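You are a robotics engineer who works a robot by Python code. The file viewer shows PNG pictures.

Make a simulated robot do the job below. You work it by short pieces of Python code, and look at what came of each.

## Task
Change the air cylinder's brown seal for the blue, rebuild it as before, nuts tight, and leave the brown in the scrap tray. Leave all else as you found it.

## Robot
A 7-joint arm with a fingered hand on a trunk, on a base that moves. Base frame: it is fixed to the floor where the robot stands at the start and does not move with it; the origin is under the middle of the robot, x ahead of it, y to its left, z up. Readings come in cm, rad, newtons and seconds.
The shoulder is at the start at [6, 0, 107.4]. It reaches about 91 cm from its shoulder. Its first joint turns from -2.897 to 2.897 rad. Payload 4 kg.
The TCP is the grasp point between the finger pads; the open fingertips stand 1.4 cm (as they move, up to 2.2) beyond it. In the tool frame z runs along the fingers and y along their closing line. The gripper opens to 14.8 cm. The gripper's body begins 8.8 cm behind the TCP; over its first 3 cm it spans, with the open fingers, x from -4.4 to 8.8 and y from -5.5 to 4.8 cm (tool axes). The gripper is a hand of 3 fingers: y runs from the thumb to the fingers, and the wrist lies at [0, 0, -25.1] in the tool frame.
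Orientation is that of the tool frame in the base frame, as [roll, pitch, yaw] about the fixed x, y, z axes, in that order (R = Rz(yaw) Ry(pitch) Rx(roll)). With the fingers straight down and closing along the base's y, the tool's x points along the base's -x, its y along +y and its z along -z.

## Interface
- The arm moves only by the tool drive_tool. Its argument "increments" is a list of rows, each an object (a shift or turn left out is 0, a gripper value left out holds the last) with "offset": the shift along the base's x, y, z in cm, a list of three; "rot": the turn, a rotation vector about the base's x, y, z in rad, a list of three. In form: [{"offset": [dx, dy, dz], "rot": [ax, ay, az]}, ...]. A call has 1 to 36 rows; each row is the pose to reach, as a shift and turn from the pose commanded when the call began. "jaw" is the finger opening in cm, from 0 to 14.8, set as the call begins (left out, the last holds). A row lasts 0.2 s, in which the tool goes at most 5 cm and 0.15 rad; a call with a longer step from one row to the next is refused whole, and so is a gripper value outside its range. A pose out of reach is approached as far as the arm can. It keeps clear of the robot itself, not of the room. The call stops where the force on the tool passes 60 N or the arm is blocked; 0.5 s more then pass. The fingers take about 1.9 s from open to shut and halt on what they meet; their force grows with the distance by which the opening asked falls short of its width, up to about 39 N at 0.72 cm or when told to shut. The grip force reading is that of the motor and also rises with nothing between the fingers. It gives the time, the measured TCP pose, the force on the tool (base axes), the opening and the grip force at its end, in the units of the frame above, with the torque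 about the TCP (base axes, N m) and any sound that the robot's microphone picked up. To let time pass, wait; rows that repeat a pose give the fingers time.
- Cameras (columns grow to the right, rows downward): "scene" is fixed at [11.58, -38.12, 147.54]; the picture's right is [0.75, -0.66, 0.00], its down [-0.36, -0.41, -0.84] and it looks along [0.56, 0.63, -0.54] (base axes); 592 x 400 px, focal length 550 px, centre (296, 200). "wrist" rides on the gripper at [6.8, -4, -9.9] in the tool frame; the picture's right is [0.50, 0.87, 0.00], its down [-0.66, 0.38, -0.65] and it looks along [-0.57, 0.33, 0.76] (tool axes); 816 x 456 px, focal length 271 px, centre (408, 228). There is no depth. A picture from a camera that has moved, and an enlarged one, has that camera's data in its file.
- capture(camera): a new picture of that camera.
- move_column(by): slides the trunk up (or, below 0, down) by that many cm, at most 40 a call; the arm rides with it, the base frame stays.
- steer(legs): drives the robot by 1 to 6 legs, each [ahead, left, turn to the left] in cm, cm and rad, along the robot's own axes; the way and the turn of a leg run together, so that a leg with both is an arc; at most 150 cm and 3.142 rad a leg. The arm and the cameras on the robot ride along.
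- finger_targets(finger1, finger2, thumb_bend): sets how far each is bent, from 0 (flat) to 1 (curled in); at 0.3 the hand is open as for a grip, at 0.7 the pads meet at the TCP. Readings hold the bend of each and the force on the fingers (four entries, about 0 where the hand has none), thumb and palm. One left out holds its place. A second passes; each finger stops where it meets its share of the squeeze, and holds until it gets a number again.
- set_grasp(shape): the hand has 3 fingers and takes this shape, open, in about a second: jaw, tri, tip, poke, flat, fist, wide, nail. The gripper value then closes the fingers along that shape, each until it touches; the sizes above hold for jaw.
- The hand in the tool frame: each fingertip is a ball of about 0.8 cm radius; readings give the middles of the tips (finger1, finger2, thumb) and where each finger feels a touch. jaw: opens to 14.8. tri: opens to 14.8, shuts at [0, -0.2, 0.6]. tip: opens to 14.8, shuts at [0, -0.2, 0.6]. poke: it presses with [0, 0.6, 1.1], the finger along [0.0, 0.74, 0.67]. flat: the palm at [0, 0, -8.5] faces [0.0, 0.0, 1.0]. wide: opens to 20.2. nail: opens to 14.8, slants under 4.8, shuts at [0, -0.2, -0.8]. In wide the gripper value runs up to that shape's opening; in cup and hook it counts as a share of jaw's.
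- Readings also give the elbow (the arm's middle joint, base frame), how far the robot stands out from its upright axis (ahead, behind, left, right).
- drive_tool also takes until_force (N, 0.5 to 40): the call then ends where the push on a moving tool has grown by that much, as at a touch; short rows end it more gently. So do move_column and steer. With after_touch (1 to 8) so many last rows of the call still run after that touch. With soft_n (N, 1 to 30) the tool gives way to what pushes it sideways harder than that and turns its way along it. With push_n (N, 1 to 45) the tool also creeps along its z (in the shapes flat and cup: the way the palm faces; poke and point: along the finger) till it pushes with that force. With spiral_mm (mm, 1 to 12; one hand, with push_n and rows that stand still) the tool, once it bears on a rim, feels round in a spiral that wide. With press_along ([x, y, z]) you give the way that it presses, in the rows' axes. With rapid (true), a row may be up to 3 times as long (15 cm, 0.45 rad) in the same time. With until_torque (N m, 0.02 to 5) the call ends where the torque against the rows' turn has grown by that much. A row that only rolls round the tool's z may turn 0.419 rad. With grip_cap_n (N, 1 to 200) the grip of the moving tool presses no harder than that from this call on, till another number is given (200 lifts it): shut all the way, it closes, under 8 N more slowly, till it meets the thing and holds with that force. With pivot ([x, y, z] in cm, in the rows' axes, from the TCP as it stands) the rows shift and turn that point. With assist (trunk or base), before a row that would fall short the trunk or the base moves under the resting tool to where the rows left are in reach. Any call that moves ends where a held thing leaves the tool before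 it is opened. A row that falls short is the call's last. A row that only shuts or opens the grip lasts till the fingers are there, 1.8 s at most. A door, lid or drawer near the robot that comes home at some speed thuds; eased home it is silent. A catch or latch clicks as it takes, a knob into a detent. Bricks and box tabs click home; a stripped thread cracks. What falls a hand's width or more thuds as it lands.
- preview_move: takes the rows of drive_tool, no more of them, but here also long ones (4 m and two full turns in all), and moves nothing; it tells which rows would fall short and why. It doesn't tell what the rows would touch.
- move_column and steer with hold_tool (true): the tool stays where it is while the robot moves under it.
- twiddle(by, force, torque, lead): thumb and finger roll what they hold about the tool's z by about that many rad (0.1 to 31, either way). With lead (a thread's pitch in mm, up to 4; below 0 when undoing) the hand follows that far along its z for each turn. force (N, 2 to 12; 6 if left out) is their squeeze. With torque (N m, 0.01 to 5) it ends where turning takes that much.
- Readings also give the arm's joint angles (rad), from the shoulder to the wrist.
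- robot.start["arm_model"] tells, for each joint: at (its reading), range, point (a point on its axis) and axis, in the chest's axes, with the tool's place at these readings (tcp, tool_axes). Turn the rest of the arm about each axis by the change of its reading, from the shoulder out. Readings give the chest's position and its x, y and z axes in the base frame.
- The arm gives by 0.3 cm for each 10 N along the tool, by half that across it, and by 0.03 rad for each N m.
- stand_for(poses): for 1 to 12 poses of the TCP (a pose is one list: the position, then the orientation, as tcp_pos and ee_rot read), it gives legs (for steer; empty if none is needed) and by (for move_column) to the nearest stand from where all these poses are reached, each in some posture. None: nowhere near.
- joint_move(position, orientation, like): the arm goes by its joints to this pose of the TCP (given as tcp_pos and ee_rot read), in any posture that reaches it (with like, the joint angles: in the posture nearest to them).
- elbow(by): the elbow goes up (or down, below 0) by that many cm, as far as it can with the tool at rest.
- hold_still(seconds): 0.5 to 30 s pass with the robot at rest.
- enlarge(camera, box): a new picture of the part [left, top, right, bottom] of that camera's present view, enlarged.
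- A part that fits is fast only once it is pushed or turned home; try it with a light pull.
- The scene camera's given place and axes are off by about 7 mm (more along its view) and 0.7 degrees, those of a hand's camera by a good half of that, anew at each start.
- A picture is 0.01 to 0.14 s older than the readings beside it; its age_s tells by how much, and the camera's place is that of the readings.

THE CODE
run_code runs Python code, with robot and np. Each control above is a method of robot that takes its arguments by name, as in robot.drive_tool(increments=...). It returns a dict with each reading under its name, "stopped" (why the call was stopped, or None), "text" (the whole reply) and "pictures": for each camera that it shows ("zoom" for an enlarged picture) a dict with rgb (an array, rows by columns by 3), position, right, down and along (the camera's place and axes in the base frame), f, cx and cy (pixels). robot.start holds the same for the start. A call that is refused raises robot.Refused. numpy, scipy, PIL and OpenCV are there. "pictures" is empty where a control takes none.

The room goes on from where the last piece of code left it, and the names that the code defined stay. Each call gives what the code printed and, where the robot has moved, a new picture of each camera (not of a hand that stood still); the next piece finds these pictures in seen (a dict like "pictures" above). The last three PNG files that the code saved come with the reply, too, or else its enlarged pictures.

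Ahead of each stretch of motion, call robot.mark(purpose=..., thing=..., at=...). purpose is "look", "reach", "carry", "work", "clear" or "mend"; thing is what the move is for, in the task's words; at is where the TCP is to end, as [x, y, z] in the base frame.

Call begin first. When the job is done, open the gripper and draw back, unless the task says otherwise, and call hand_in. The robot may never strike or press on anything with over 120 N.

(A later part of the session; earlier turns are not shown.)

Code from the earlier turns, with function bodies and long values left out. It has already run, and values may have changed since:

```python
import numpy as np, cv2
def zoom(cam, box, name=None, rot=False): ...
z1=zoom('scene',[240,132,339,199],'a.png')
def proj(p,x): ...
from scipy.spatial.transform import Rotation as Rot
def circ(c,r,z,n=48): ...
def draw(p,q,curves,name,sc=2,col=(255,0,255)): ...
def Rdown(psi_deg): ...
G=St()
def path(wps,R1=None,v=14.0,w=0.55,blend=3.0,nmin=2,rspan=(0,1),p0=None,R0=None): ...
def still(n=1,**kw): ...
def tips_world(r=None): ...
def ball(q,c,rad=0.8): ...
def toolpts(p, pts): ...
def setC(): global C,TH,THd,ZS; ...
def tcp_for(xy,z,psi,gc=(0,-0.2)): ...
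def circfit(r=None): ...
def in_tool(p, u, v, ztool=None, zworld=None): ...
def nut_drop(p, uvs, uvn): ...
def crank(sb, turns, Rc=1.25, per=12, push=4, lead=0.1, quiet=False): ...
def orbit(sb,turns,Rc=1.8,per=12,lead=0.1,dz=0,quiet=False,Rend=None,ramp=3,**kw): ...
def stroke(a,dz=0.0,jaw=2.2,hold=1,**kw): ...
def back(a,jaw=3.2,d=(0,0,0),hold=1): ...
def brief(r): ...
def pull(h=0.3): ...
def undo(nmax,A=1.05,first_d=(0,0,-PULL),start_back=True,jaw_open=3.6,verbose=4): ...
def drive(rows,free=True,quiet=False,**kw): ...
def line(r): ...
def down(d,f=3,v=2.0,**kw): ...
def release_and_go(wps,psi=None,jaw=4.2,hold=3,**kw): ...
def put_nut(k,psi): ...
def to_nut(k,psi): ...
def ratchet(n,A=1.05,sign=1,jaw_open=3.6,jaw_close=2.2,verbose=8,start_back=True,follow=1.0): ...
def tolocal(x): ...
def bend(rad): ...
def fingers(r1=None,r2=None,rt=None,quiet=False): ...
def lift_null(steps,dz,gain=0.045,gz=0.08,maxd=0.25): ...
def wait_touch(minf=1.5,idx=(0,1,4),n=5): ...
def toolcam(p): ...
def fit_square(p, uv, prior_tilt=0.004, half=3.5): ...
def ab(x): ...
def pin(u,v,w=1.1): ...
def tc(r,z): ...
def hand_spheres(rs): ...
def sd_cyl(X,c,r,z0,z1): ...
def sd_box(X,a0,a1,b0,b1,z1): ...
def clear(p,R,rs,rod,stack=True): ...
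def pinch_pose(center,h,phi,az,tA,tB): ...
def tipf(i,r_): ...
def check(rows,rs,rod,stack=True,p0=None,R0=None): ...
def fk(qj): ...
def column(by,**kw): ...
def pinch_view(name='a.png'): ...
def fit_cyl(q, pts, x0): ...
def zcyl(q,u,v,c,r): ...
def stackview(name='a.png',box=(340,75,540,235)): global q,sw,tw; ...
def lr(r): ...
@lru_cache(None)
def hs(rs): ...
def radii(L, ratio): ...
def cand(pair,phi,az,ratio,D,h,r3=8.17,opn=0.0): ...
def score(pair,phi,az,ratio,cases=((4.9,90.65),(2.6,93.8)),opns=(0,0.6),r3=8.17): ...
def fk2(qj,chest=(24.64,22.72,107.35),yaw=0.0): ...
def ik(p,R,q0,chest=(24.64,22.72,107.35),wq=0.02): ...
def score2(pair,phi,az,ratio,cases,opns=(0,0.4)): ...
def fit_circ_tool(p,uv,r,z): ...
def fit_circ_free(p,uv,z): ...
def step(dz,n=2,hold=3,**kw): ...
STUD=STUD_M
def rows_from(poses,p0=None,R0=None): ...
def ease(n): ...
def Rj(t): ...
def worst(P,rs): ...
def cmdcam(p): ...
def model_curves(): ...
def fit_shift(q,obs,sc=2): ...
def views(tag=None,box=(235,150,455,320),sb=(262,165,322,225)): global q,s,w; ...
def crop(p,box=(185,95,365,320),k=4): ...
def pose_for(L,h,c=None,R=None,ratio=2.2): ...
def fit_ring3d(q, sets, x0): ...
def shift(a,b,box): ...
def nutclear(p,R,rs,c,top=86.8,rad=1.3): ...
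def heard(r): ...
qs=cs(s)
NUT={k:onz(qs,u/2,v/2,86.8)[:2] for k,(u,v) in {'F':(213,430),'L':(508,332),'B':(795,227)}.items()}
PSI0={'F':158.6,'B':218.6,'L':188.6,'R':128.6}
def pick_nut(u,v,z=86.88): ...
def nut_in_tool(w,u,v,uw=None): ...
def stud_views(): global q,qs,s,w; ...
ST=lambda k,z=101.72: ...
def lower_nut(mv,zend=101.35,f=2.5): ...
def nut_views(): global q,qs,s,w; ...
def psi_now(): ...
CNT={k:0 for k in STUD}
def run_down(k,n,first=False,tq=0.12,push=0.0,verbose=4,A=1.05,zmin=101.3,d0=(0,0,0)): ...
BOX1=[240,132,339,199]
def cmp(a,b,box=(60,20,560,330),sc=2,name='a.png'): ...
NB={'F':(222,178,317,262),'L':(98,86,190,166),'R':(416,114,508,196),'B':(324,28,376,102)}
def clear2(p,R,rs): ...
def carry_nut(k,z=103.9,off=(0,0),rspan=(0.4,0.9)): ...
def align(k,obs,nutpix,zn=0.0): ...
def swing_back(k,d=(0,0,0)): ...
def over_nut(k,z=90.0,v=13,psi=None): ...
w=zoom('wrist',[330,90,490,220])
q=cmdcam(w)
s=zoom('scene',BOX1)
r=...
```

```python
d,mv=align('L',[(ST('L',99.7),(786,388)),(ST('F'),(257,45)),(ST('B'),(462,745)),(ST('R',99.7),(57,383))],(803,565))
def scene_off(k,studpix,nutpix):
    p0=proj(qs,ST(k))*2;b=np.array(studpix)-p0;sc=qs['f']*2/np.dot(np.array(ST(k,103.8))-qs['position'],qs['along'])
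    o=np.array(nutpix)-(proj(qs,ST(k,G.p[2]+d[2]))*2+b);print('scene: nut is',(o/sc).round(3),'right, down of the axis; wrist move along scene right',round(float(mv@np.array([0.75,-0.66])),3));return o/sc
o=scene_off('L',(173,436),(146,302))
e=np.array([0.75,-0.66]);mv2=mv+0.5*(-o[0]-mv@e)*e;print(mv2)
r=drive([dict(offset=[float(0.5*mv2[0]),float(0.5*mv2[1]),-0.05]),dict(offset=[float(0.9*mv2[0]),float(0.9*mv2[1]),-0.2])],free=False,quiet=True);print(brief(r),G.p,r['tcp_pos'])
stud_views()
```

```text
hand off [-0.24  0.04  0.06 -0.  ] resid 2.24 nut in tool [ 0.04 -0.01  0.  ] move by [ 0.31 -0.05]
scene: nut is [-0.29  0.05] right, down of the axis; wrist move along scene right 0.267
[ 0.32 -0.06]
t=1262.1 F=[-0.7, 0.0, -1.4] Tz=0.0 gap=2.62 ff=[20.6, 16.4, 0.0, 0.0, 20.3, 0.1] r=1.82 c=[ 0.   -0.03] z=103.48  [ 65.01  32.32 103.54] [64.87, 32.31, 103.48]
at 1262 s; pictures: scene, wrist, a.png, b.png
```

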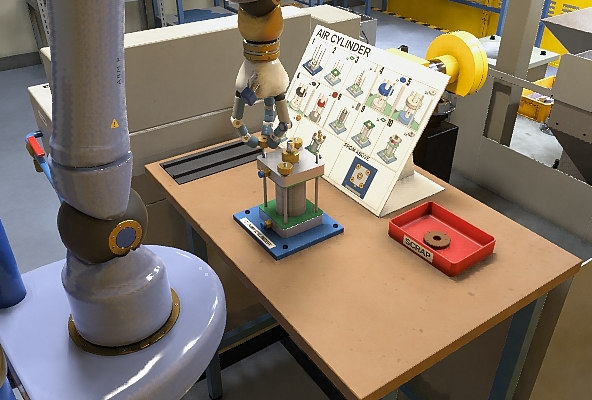

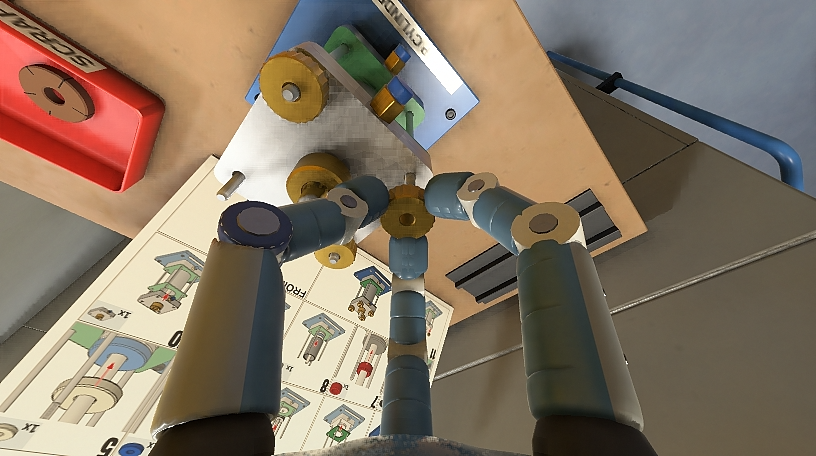

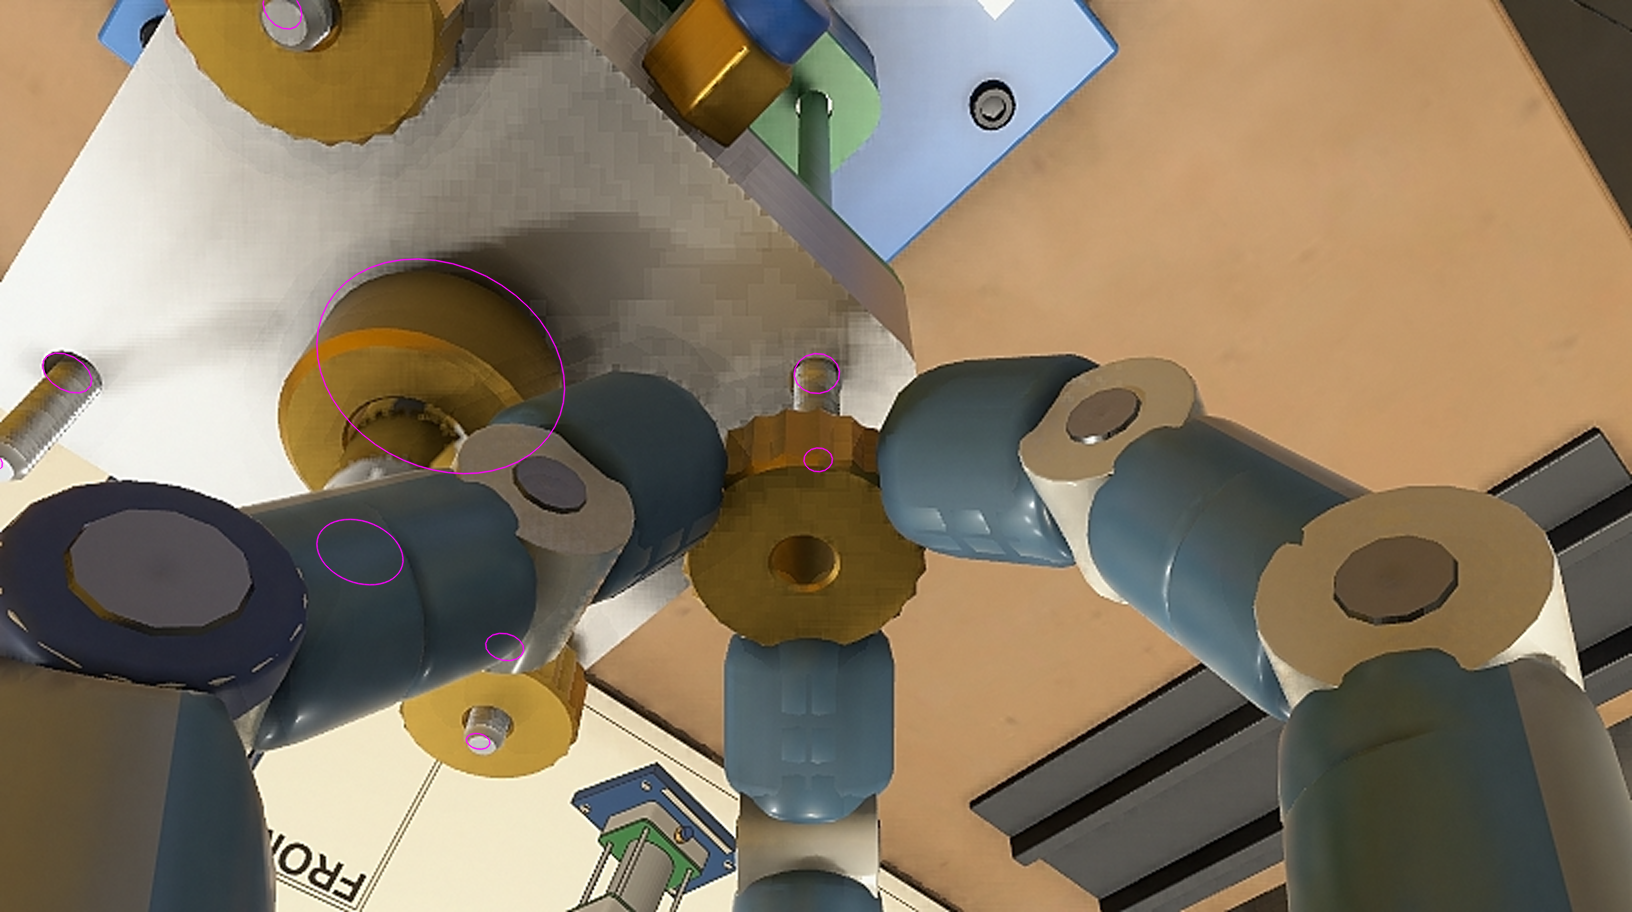

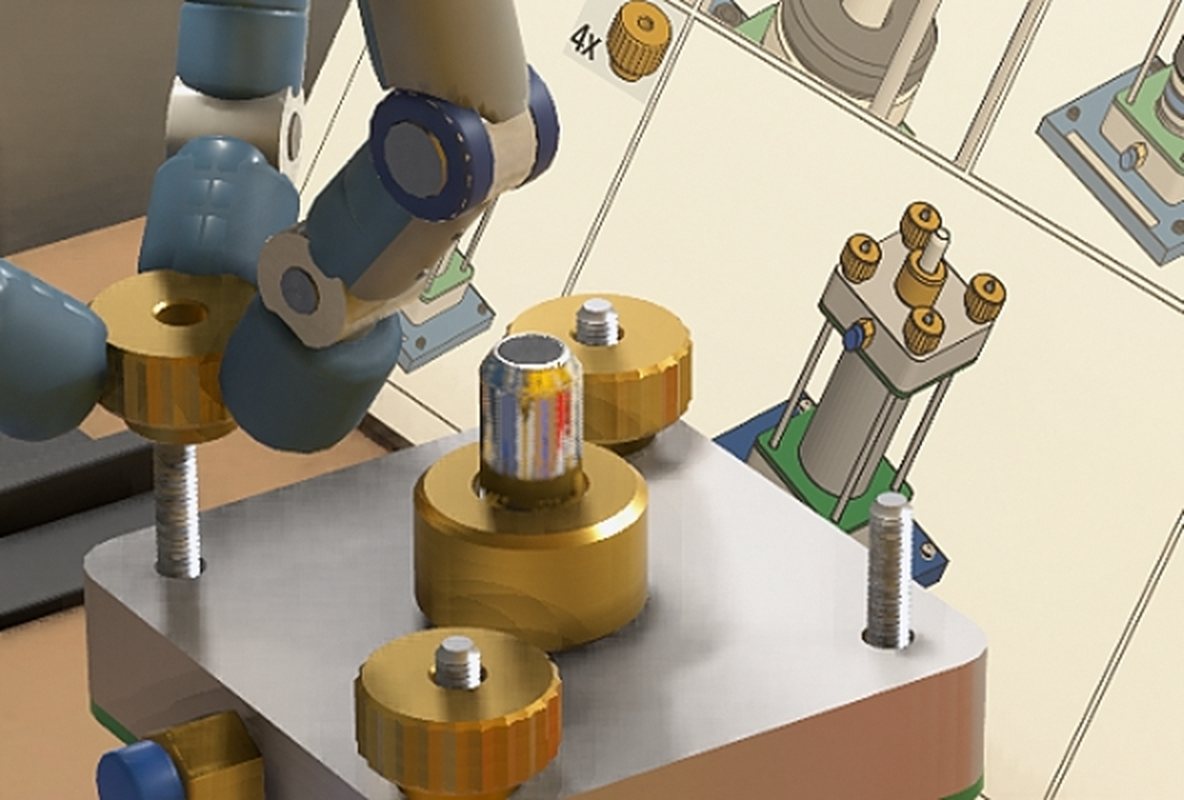

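```python
d,mv=align('L',[(ST('L',99.7),(817,377)),(ST('F'),(287,22)),(ST('B'),(481,744)),(ST('R',99.7),(72,376))],(804,562))
o=scene_off('L',(173,436),(181,313))
mv2=mv+0.5*(-o[0]-mv@e)*e;print(mv2)
r=lower_nut(0.75*mv2);nut_views()
```

```text
hand off [-0.08 -0.07  0.05 -0.  ] resid 1.17 nut in tool [ 0.09 -0.02  0.  ] move by [-0.1   0.14]
scene: nut is [0.17 0.01] right, down of the axis; wrist move along scene right -0.165
[-0.1   0.14]
t=1263.4 F=[-0.8, -0.8, 0.9] Tz=-0.03 gap=2.56 ff=[21.0, 15.1, 0.0, 0.0, 20.4, 0.2] r=1.82 c=[ 0.   -0.03] z=103.18 stopped in row 4: the force on the tool changed by as much as was asked; the commanded pose now lies on the row's line, as far along as the tool got [ 64.94  32.4  103.19] [64.92, 32.31, 103.18] [[1.17, 0.57, 0.48], [-1.12, 0.7, 0.4], [0.1, -1.28, 0.42]] []
at 1263 s; pictures: scene, wrist, a.png, b.png
```

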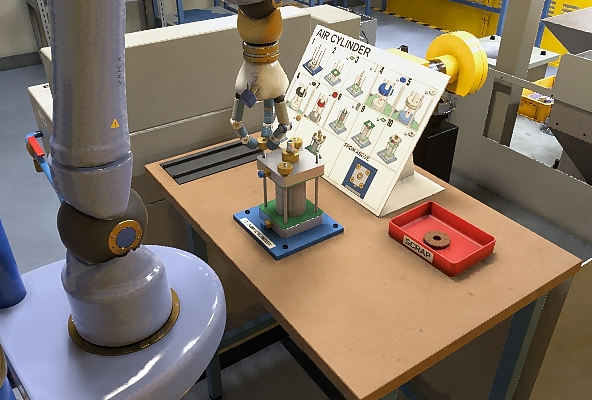

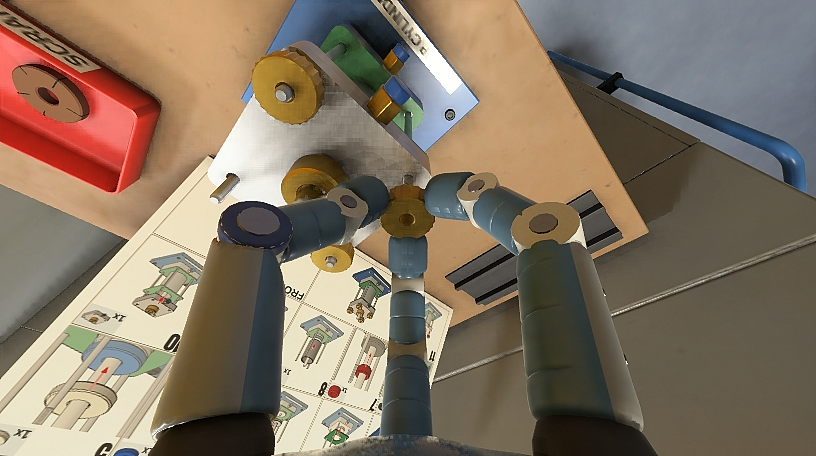

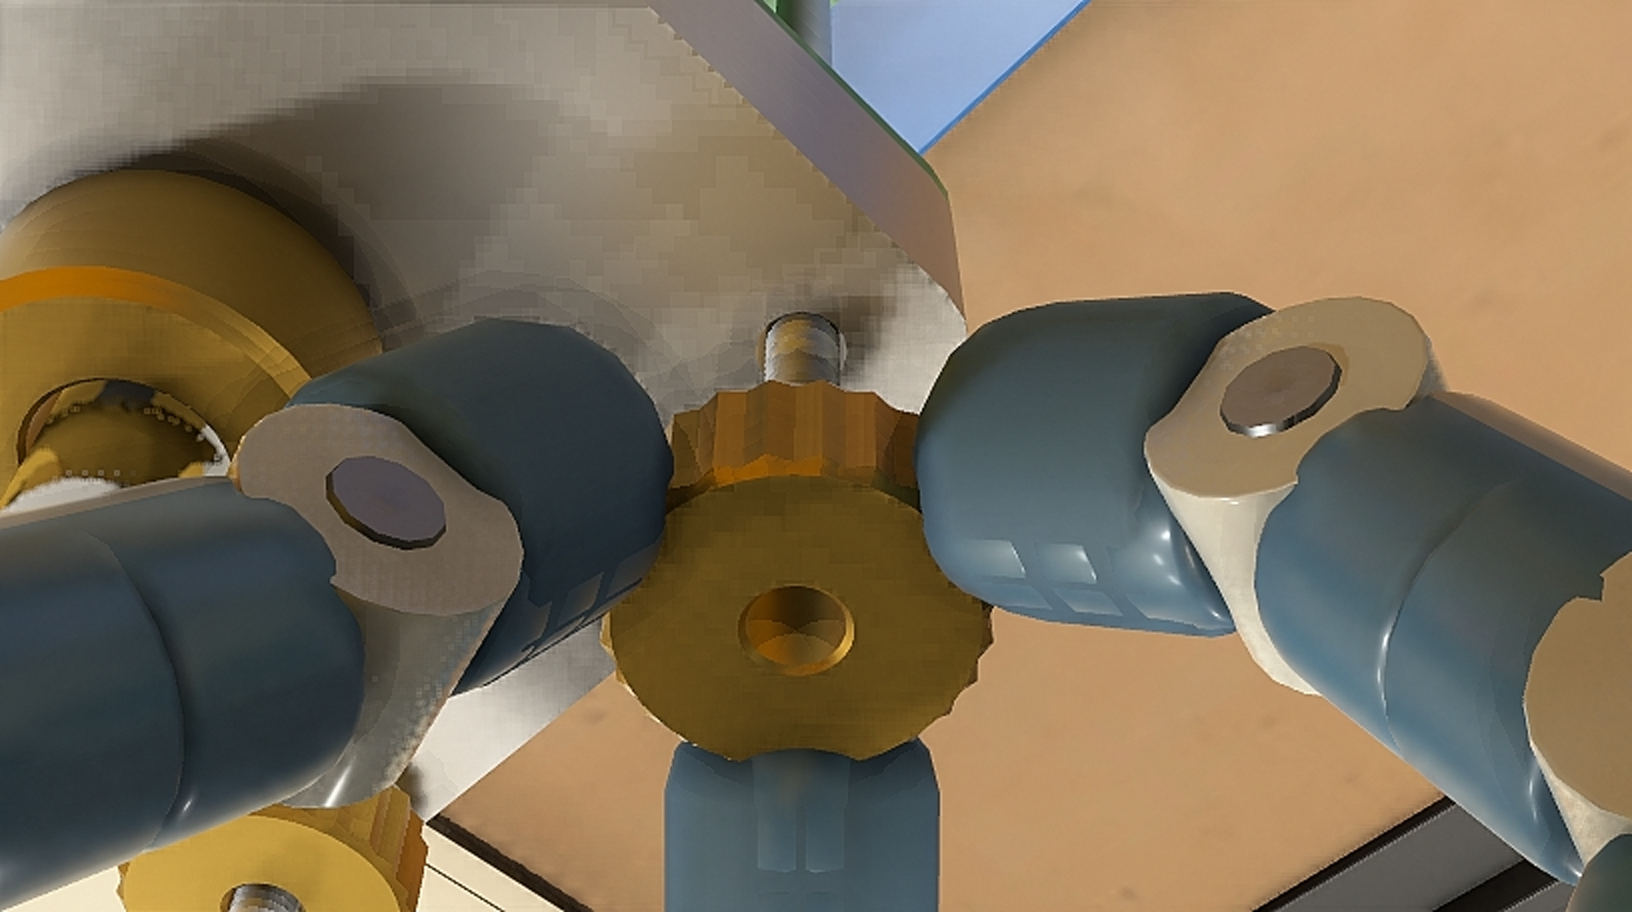

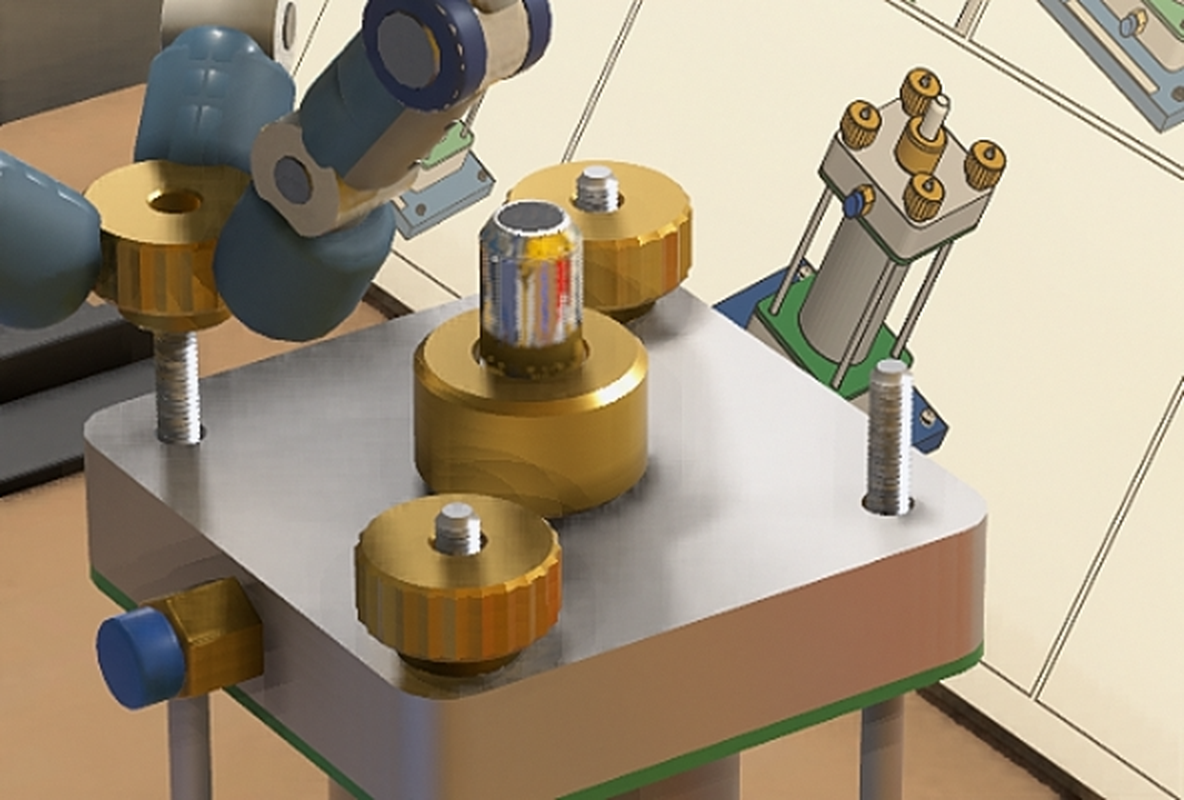

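```python
r=lower_nut([-0.05,0.04],f=3.5);nut_views()
```

```text
t=1265.6 F=[1.4, -0.1, 1.7] Tz=0.01 gap=2.55 ff=[19.8, 15.7, 0.0, 0.0, 20.7, 0.1] r=1.81 c=[ 0.01 -0.04] z=101.58 stopped in row 8: the force on the tool changed by as much as was asked; the commanded pose now lies on the row's line, as far along as the tool got [ 64.89  32.44 101.58] [64.76, 32.51, 101.58] [[1.17, 0.55, 0.46], [-1.11, 0.65, 0.48], [0.11, -1.26, 0.42]] []
at 1266 s; pictures: scene, wrist, a.png, b.png
```

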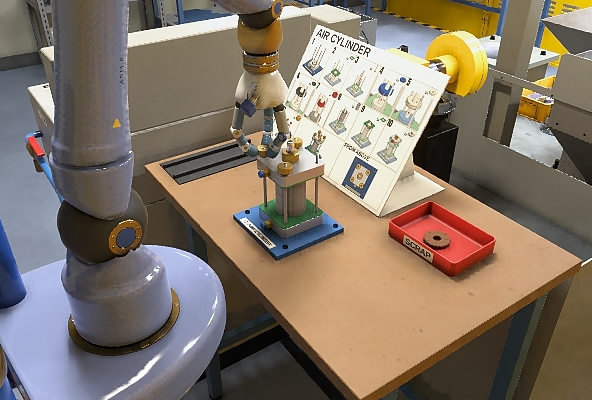

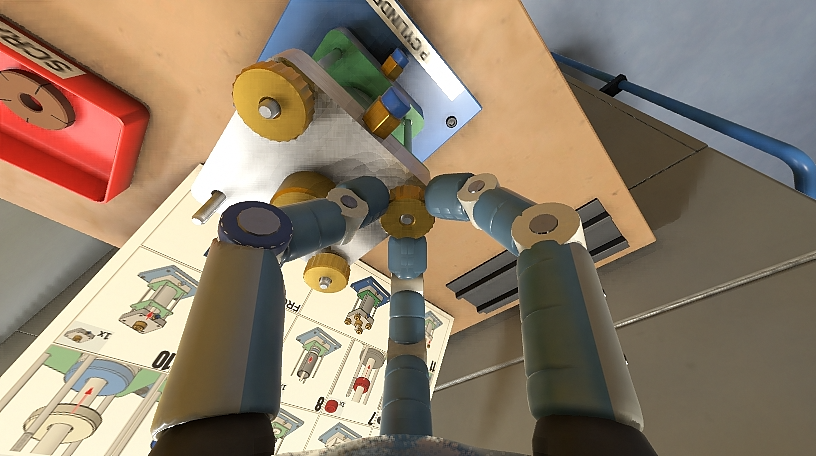

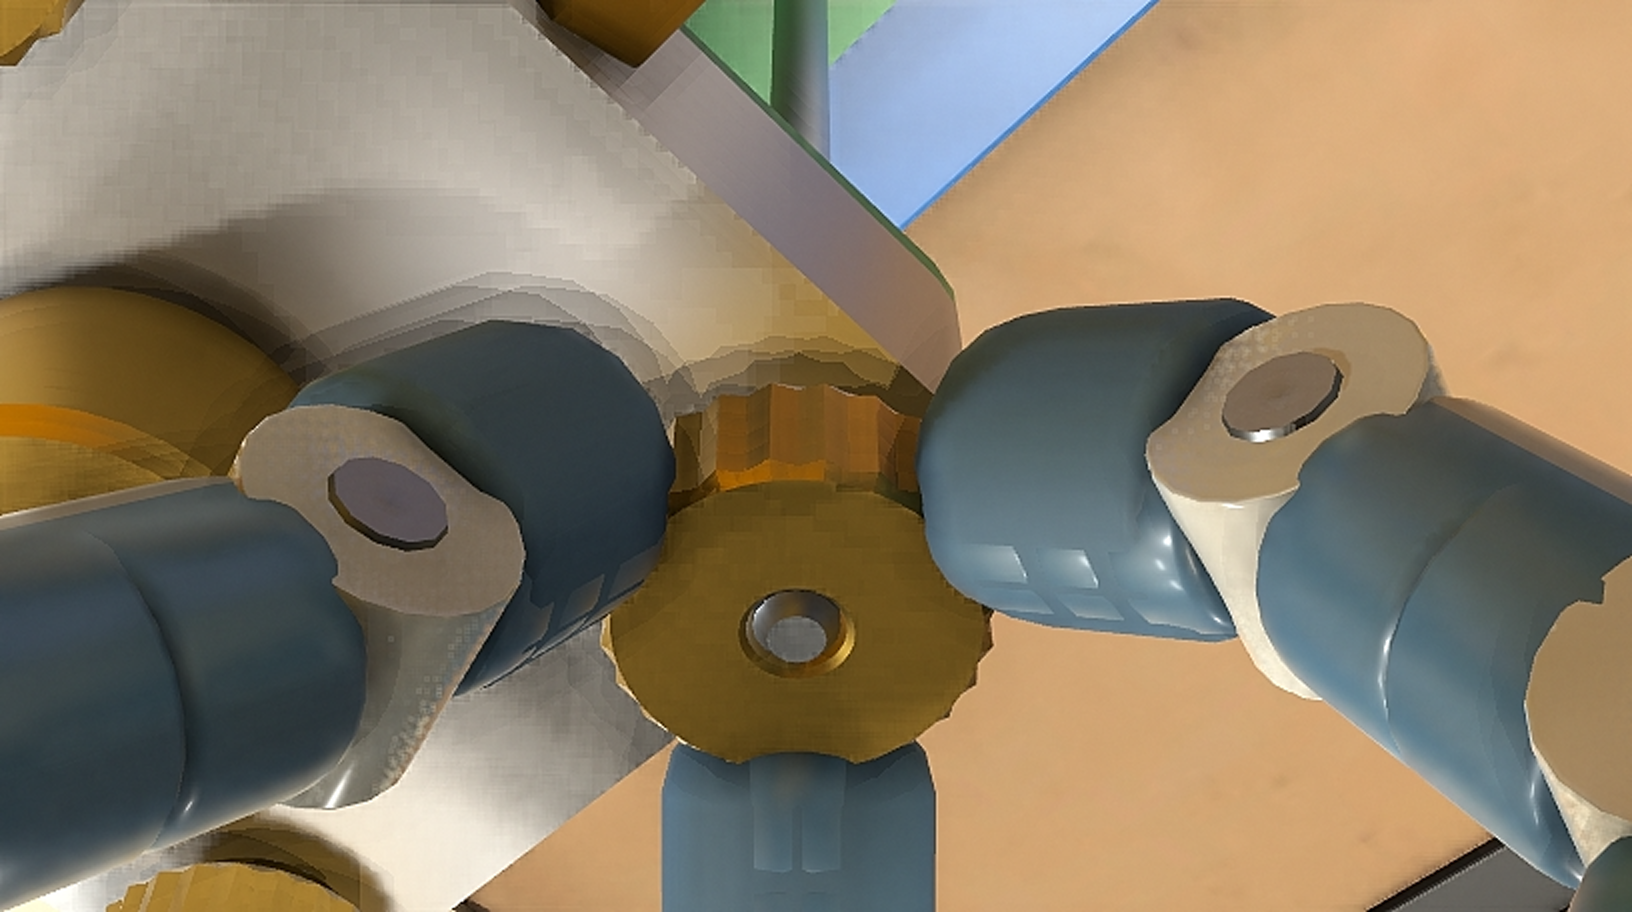

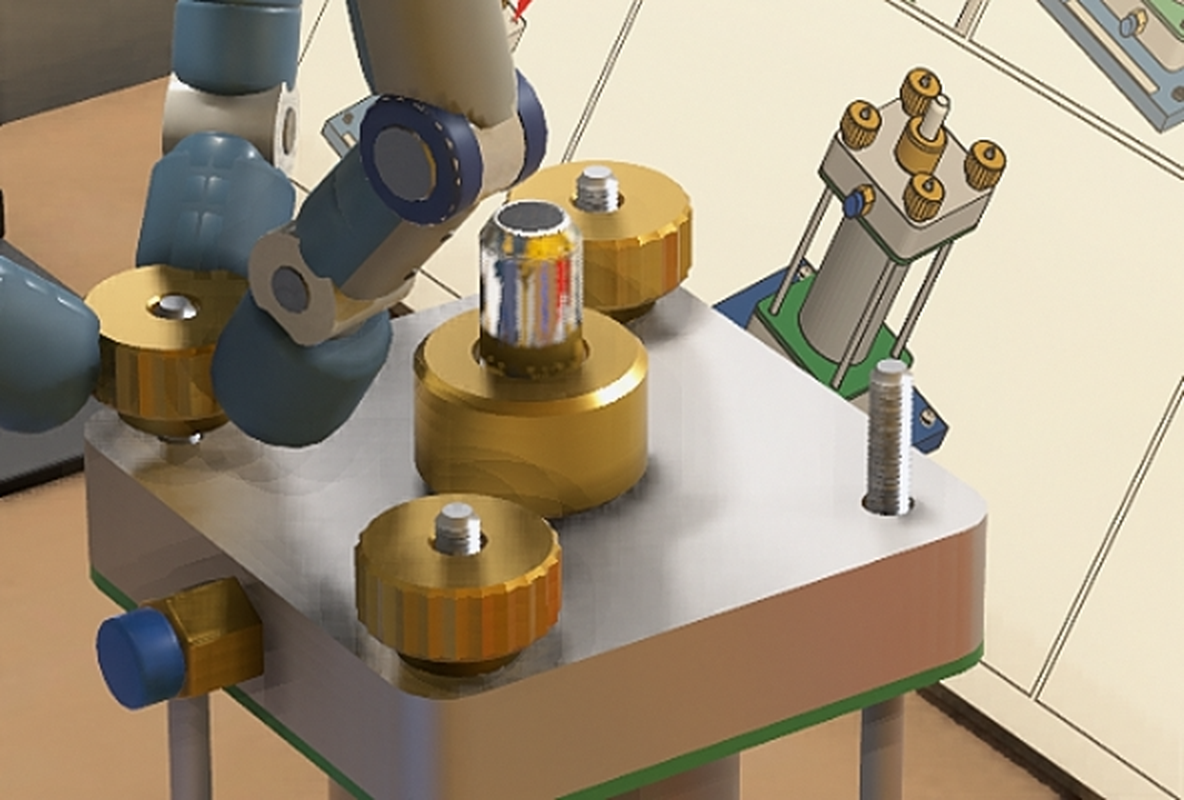

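```python
robot.mark(purpose='work',thing='nut',at=[float(G.p[0]),float(G.p[1]),101.3])
print(run_down('L',24,first=True,push=0.04,verbose=4,zmin=101.35))
r=swing_back('L');print(brief(r),G.p)
s=zoom('scene',BOX1);cmp(z1,s,box=(70,60,260,190),sc=4,name='b.png')
print(shift(z1,s,(112,92,170,160)))
```

```text
1 psi=128.4 t=1266.6 F=[-4.0, -0.3, 0.3] Tz=0.02 gap=2.58 ff=[19.6, 13.5, 0.1, 0.0, 22.1, 0.0] r=1.81 c=[ 0.01 -0.04] z=101.57  []
5 psi=128.4 t=1283.9 F=[-0.6, 4.0, 1.3] Tz=0.01 gap=2.66 ff=[22.0, 19.9, 0.0, 0.0, 20.1, 0.0] r=1.78 c=[-0.02 -0.04] z=101.4  []
9 psi=128.4 t=1299.7 F=[-0.6, -0.7, -0.5] Tz=0.0 gap=2.46 ff=[12.2, 12.0, 0.0, 0.0, 11.2, 0.0] r=1.84 c=[0.02 0.06] z=101.21  []
13 psi=128.4 t=1315.2 F=[-1.1, 0.6, 0.2] Tz=0.03 gap=2.4 ff=[9.5, 10.8, 0.0, 0.0, 10.2, 0.1] r=1.84 c=[ 0.01 -0.04] z=101.32  []
17 psi=128.4 t=1331.0 F=[-1.7, -2.6, 0.0] Tz=0.02 gap=2.62 ff=[20.0, 20.2, 0.0, 0.0, 19.6, 0.1] r=1.76 c=[0.02 0.08] z=101.17  []
21 psi=128.4 t=1347.5 F=[-1.2, -0.6, -0.5] Tz=0.07 gap=2.61 ff=[15.1, 13.6, 0.0, 0.0, 15.2, 0.0] r=1.77 c=[ 0.09 -0.06] z=101.06  []
done
t=1362.9 F=[-0.5, 0.0, 0.6] Tz=-0.03 gap=3.59 ff=[0.0, 0.1, 0.0, 0.0, 0.1, 0.1] r=2.57 c=[-0.03 -0.03] z=101.37  [ 64.88  32.41 101.3 ]
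(np.float64(-0.04), np.float64(0.02), 0.673)
at 1363 s; pictures: scene, wrist, b.png
```

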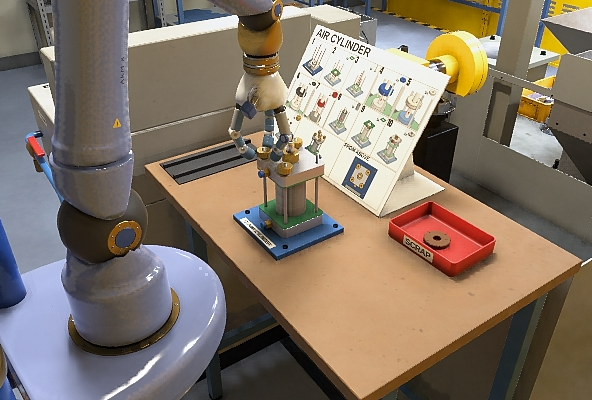

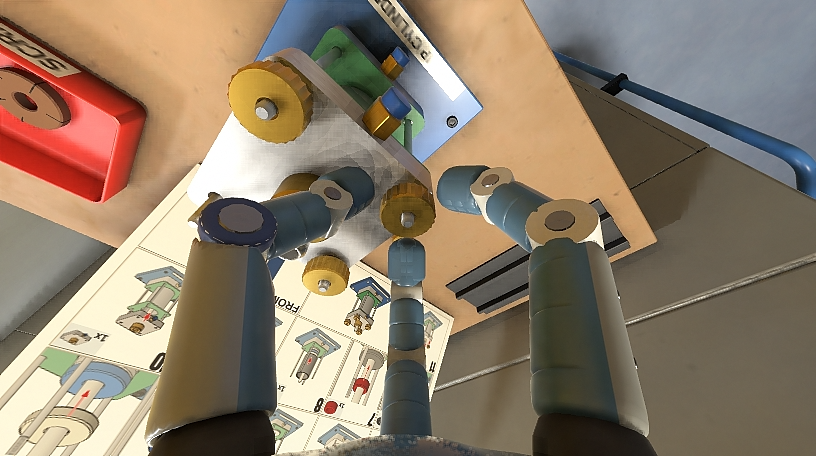

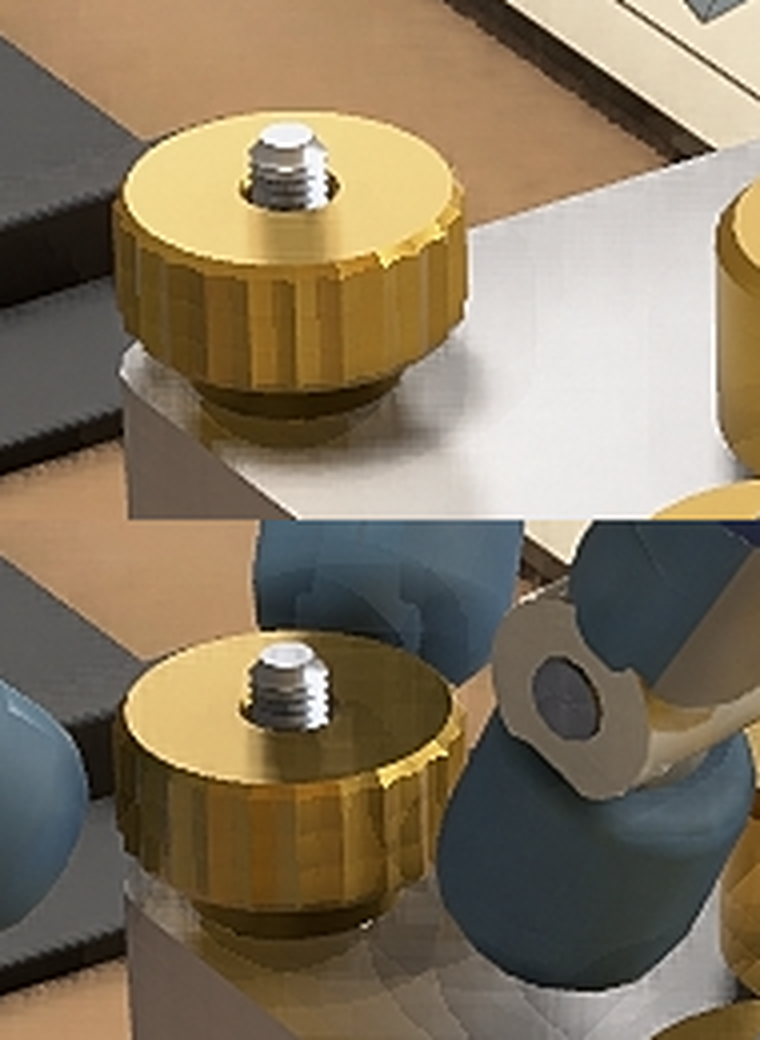

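```python
r=over_nut('R',psi=140)
w=zoom('wrist',[330,90,490,220]);q=cmdcam(w);draw(w,q,[circ(NUT['R'],1.25,86.8),circ(NUT['R'],0.33,86.8)],'a.png',2)
s=zoom('scene',BOX1);cmp(z1,s,name='b.png');print(shift(z1,s,(340,56,374,100)),shift(z1,s,NB['F']),shift(z1,s,NB['L']))
```

```text
{}
t=1366.6 p=[77.42, 41.77, 90.03] cmd=[77.26 41.67 90.  ] rpy=[-179.9   -0.3  140.2] F=[-0.3, 0.6, 0.6] T=[0.0, 0.02, -0.02] gap=4.24 ff=[0.1, 0.1, 0.0, 0.0] tips=[[2.52, 1.48, 0.55], [-2.46, 1.51, 0.58], [-0.02, -2.84, 0.55]] j7=-0.435
(np.float64(-3.66), np.float64(2.03), 0.542) (np.float64(-0.16), np.float64(0.19), 0.697) (np.float64(0.01), np.float64(-0.05), 0.904)
at 1367 s; pictures: scene, wrist, a.png, b.png
```

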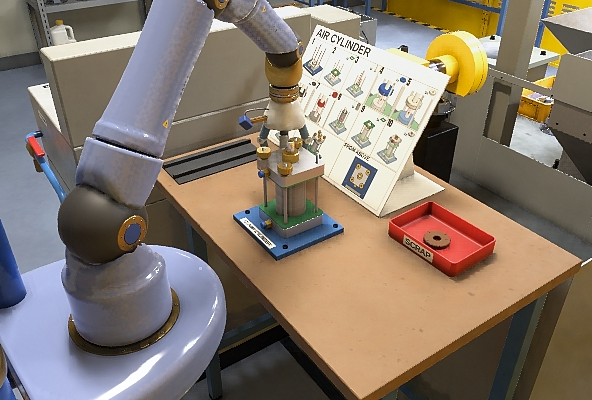

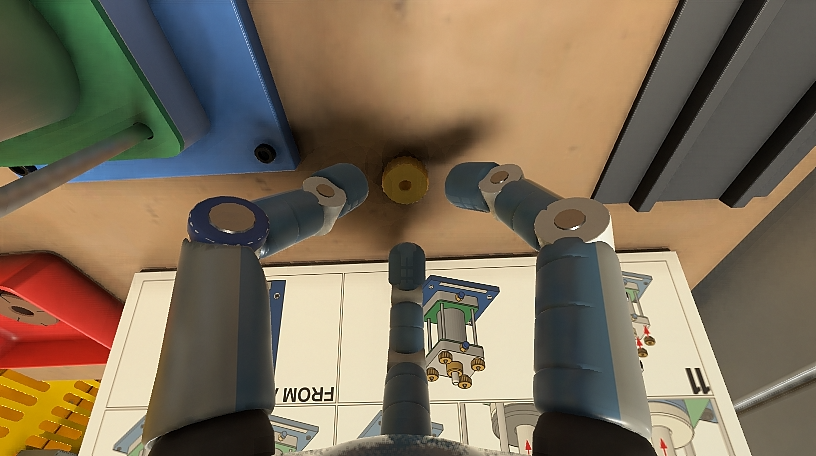

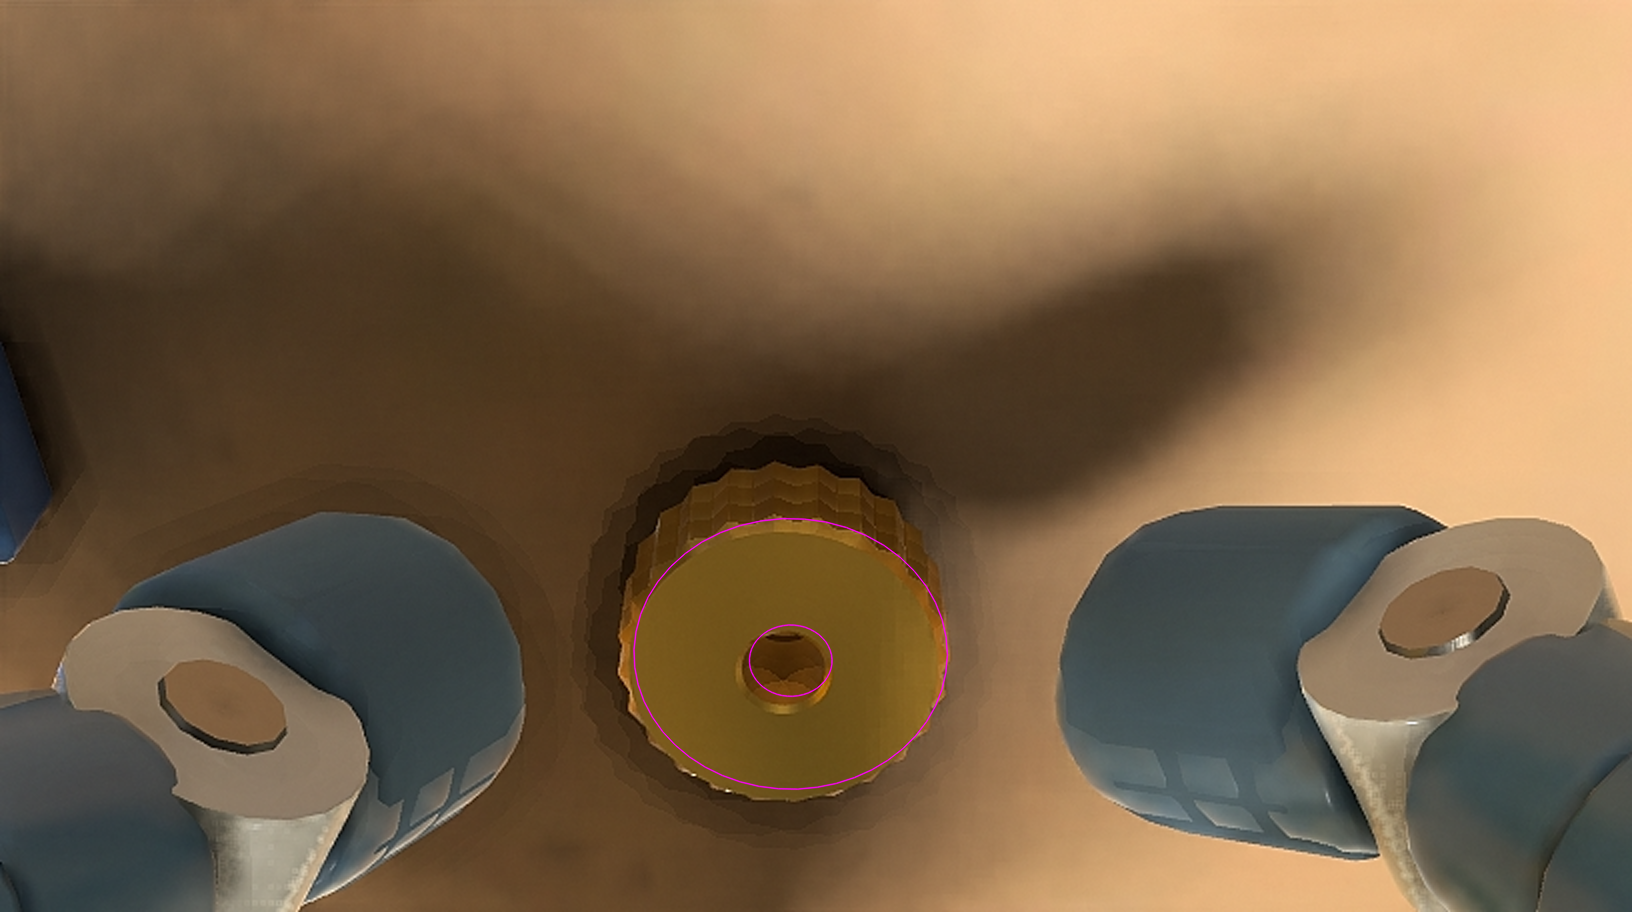

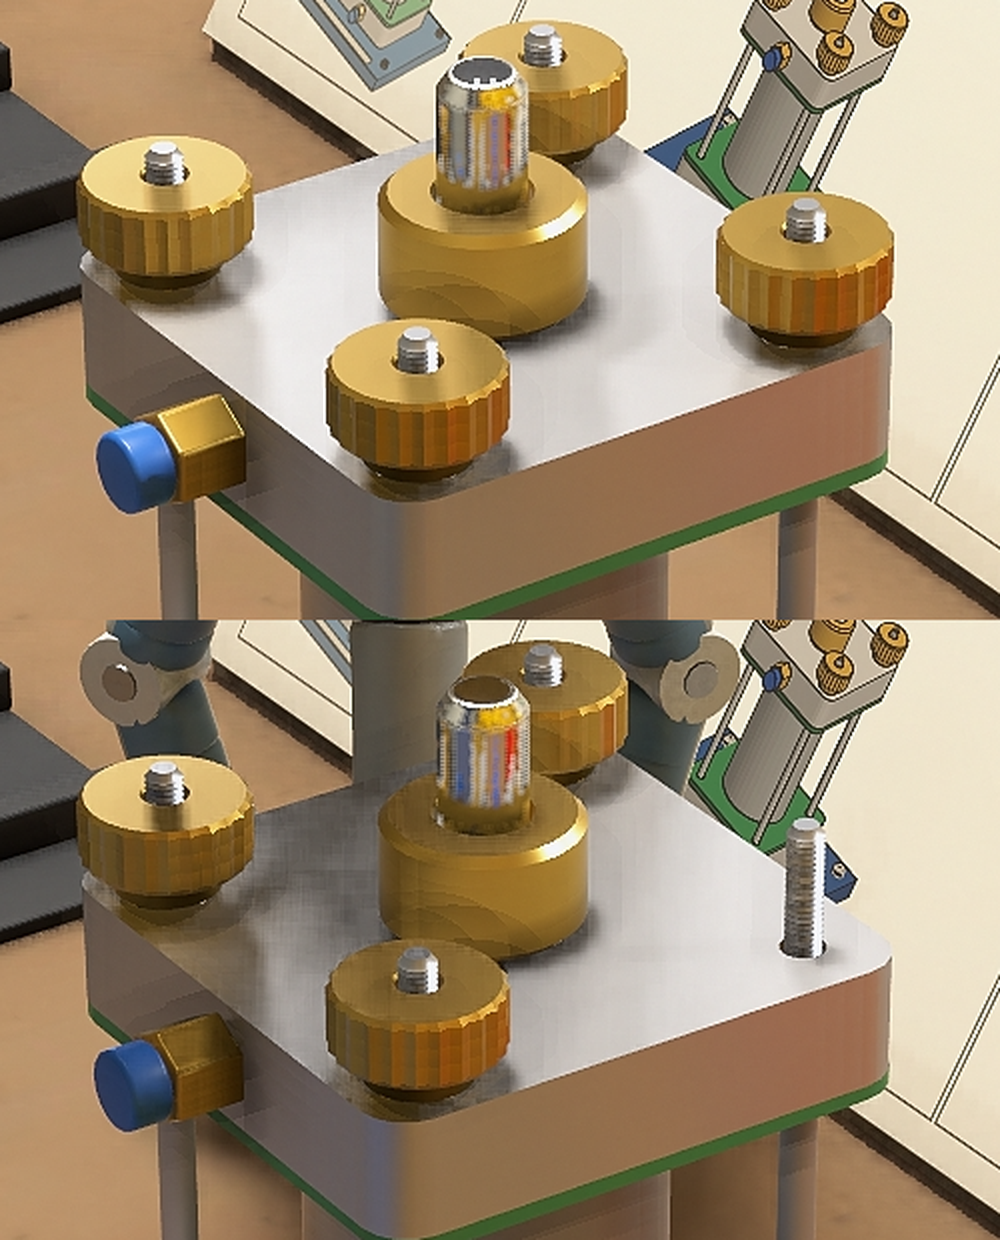

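```python
print([ (ps,{k:v for k,v in clear2(np.r_[STUD['R'],101.35],Rdown(ps),(2.6,2.6,2.6)).items() if v[0]<1.5}) for ps in (68.6,98.6,128.6)])
r=pick_nut(784,671)
if min(r['finger forces'][i] for i in (0,1,4))>3:
    r=carry_nut('R',z=103.75)
stud_views()
```

```text
[(68.6, {'rod': (0.64, 'f2l1'), 'cyl': (0.25, 'f2l2'), 'boss': (0.17, 'f2l2')}), (98.6, {'cyl': (0.25, 'f0l2')}), (128.6, {'rod': (0.61, 'f0l1'), 'cyl': (0.25, 'f0l2'), 'boss': (0.15, 'f0l2')})]
nut at [77.31 41.58]
t=1368.2 F=[0.1, 0.8, 0.5] Tz=-0.02 gap=4.24 ff=[0.1, 0.0, 0.1, 0.0, 0.1, 0.0] r=2.88 c=[0.02 0.04] z=86.92 
t=1369.7 F=[-0.5, -0.6, 0.1] Tz=-0.02 gap=2.37 ff=[8.7, 9.6, 0.1, 0.0, 8.8, 0.1] r=1.84 c=[-0.02 -0.04] z=86.87  [[1.17, 0.62, 0.52], [-1.19, 0.64, 0.49], [-0.12, -1.31, 0.52]]
{'rod': (1.25, 'f0l2'), 'cyl': (2.65, 'f0l2'), 'boss': (1.8, 'f0l2'), 'ties': (1.35, 'f1l2')}
t=1373.4 F=[-0.5, -1.0, -0.8] Tz=-0.02 gap=2.42 ff=[6.5, 7.7, 0.0, 0.0, 7.1, 0.0] r=1.85 c=[-0.03 -0.03] z=103.44  [ 70.89  24.58 103.7 ] [70.88, 24.5, 103.44]
at 1373 s; pictures: scene, wrist, a.png, b.png
```

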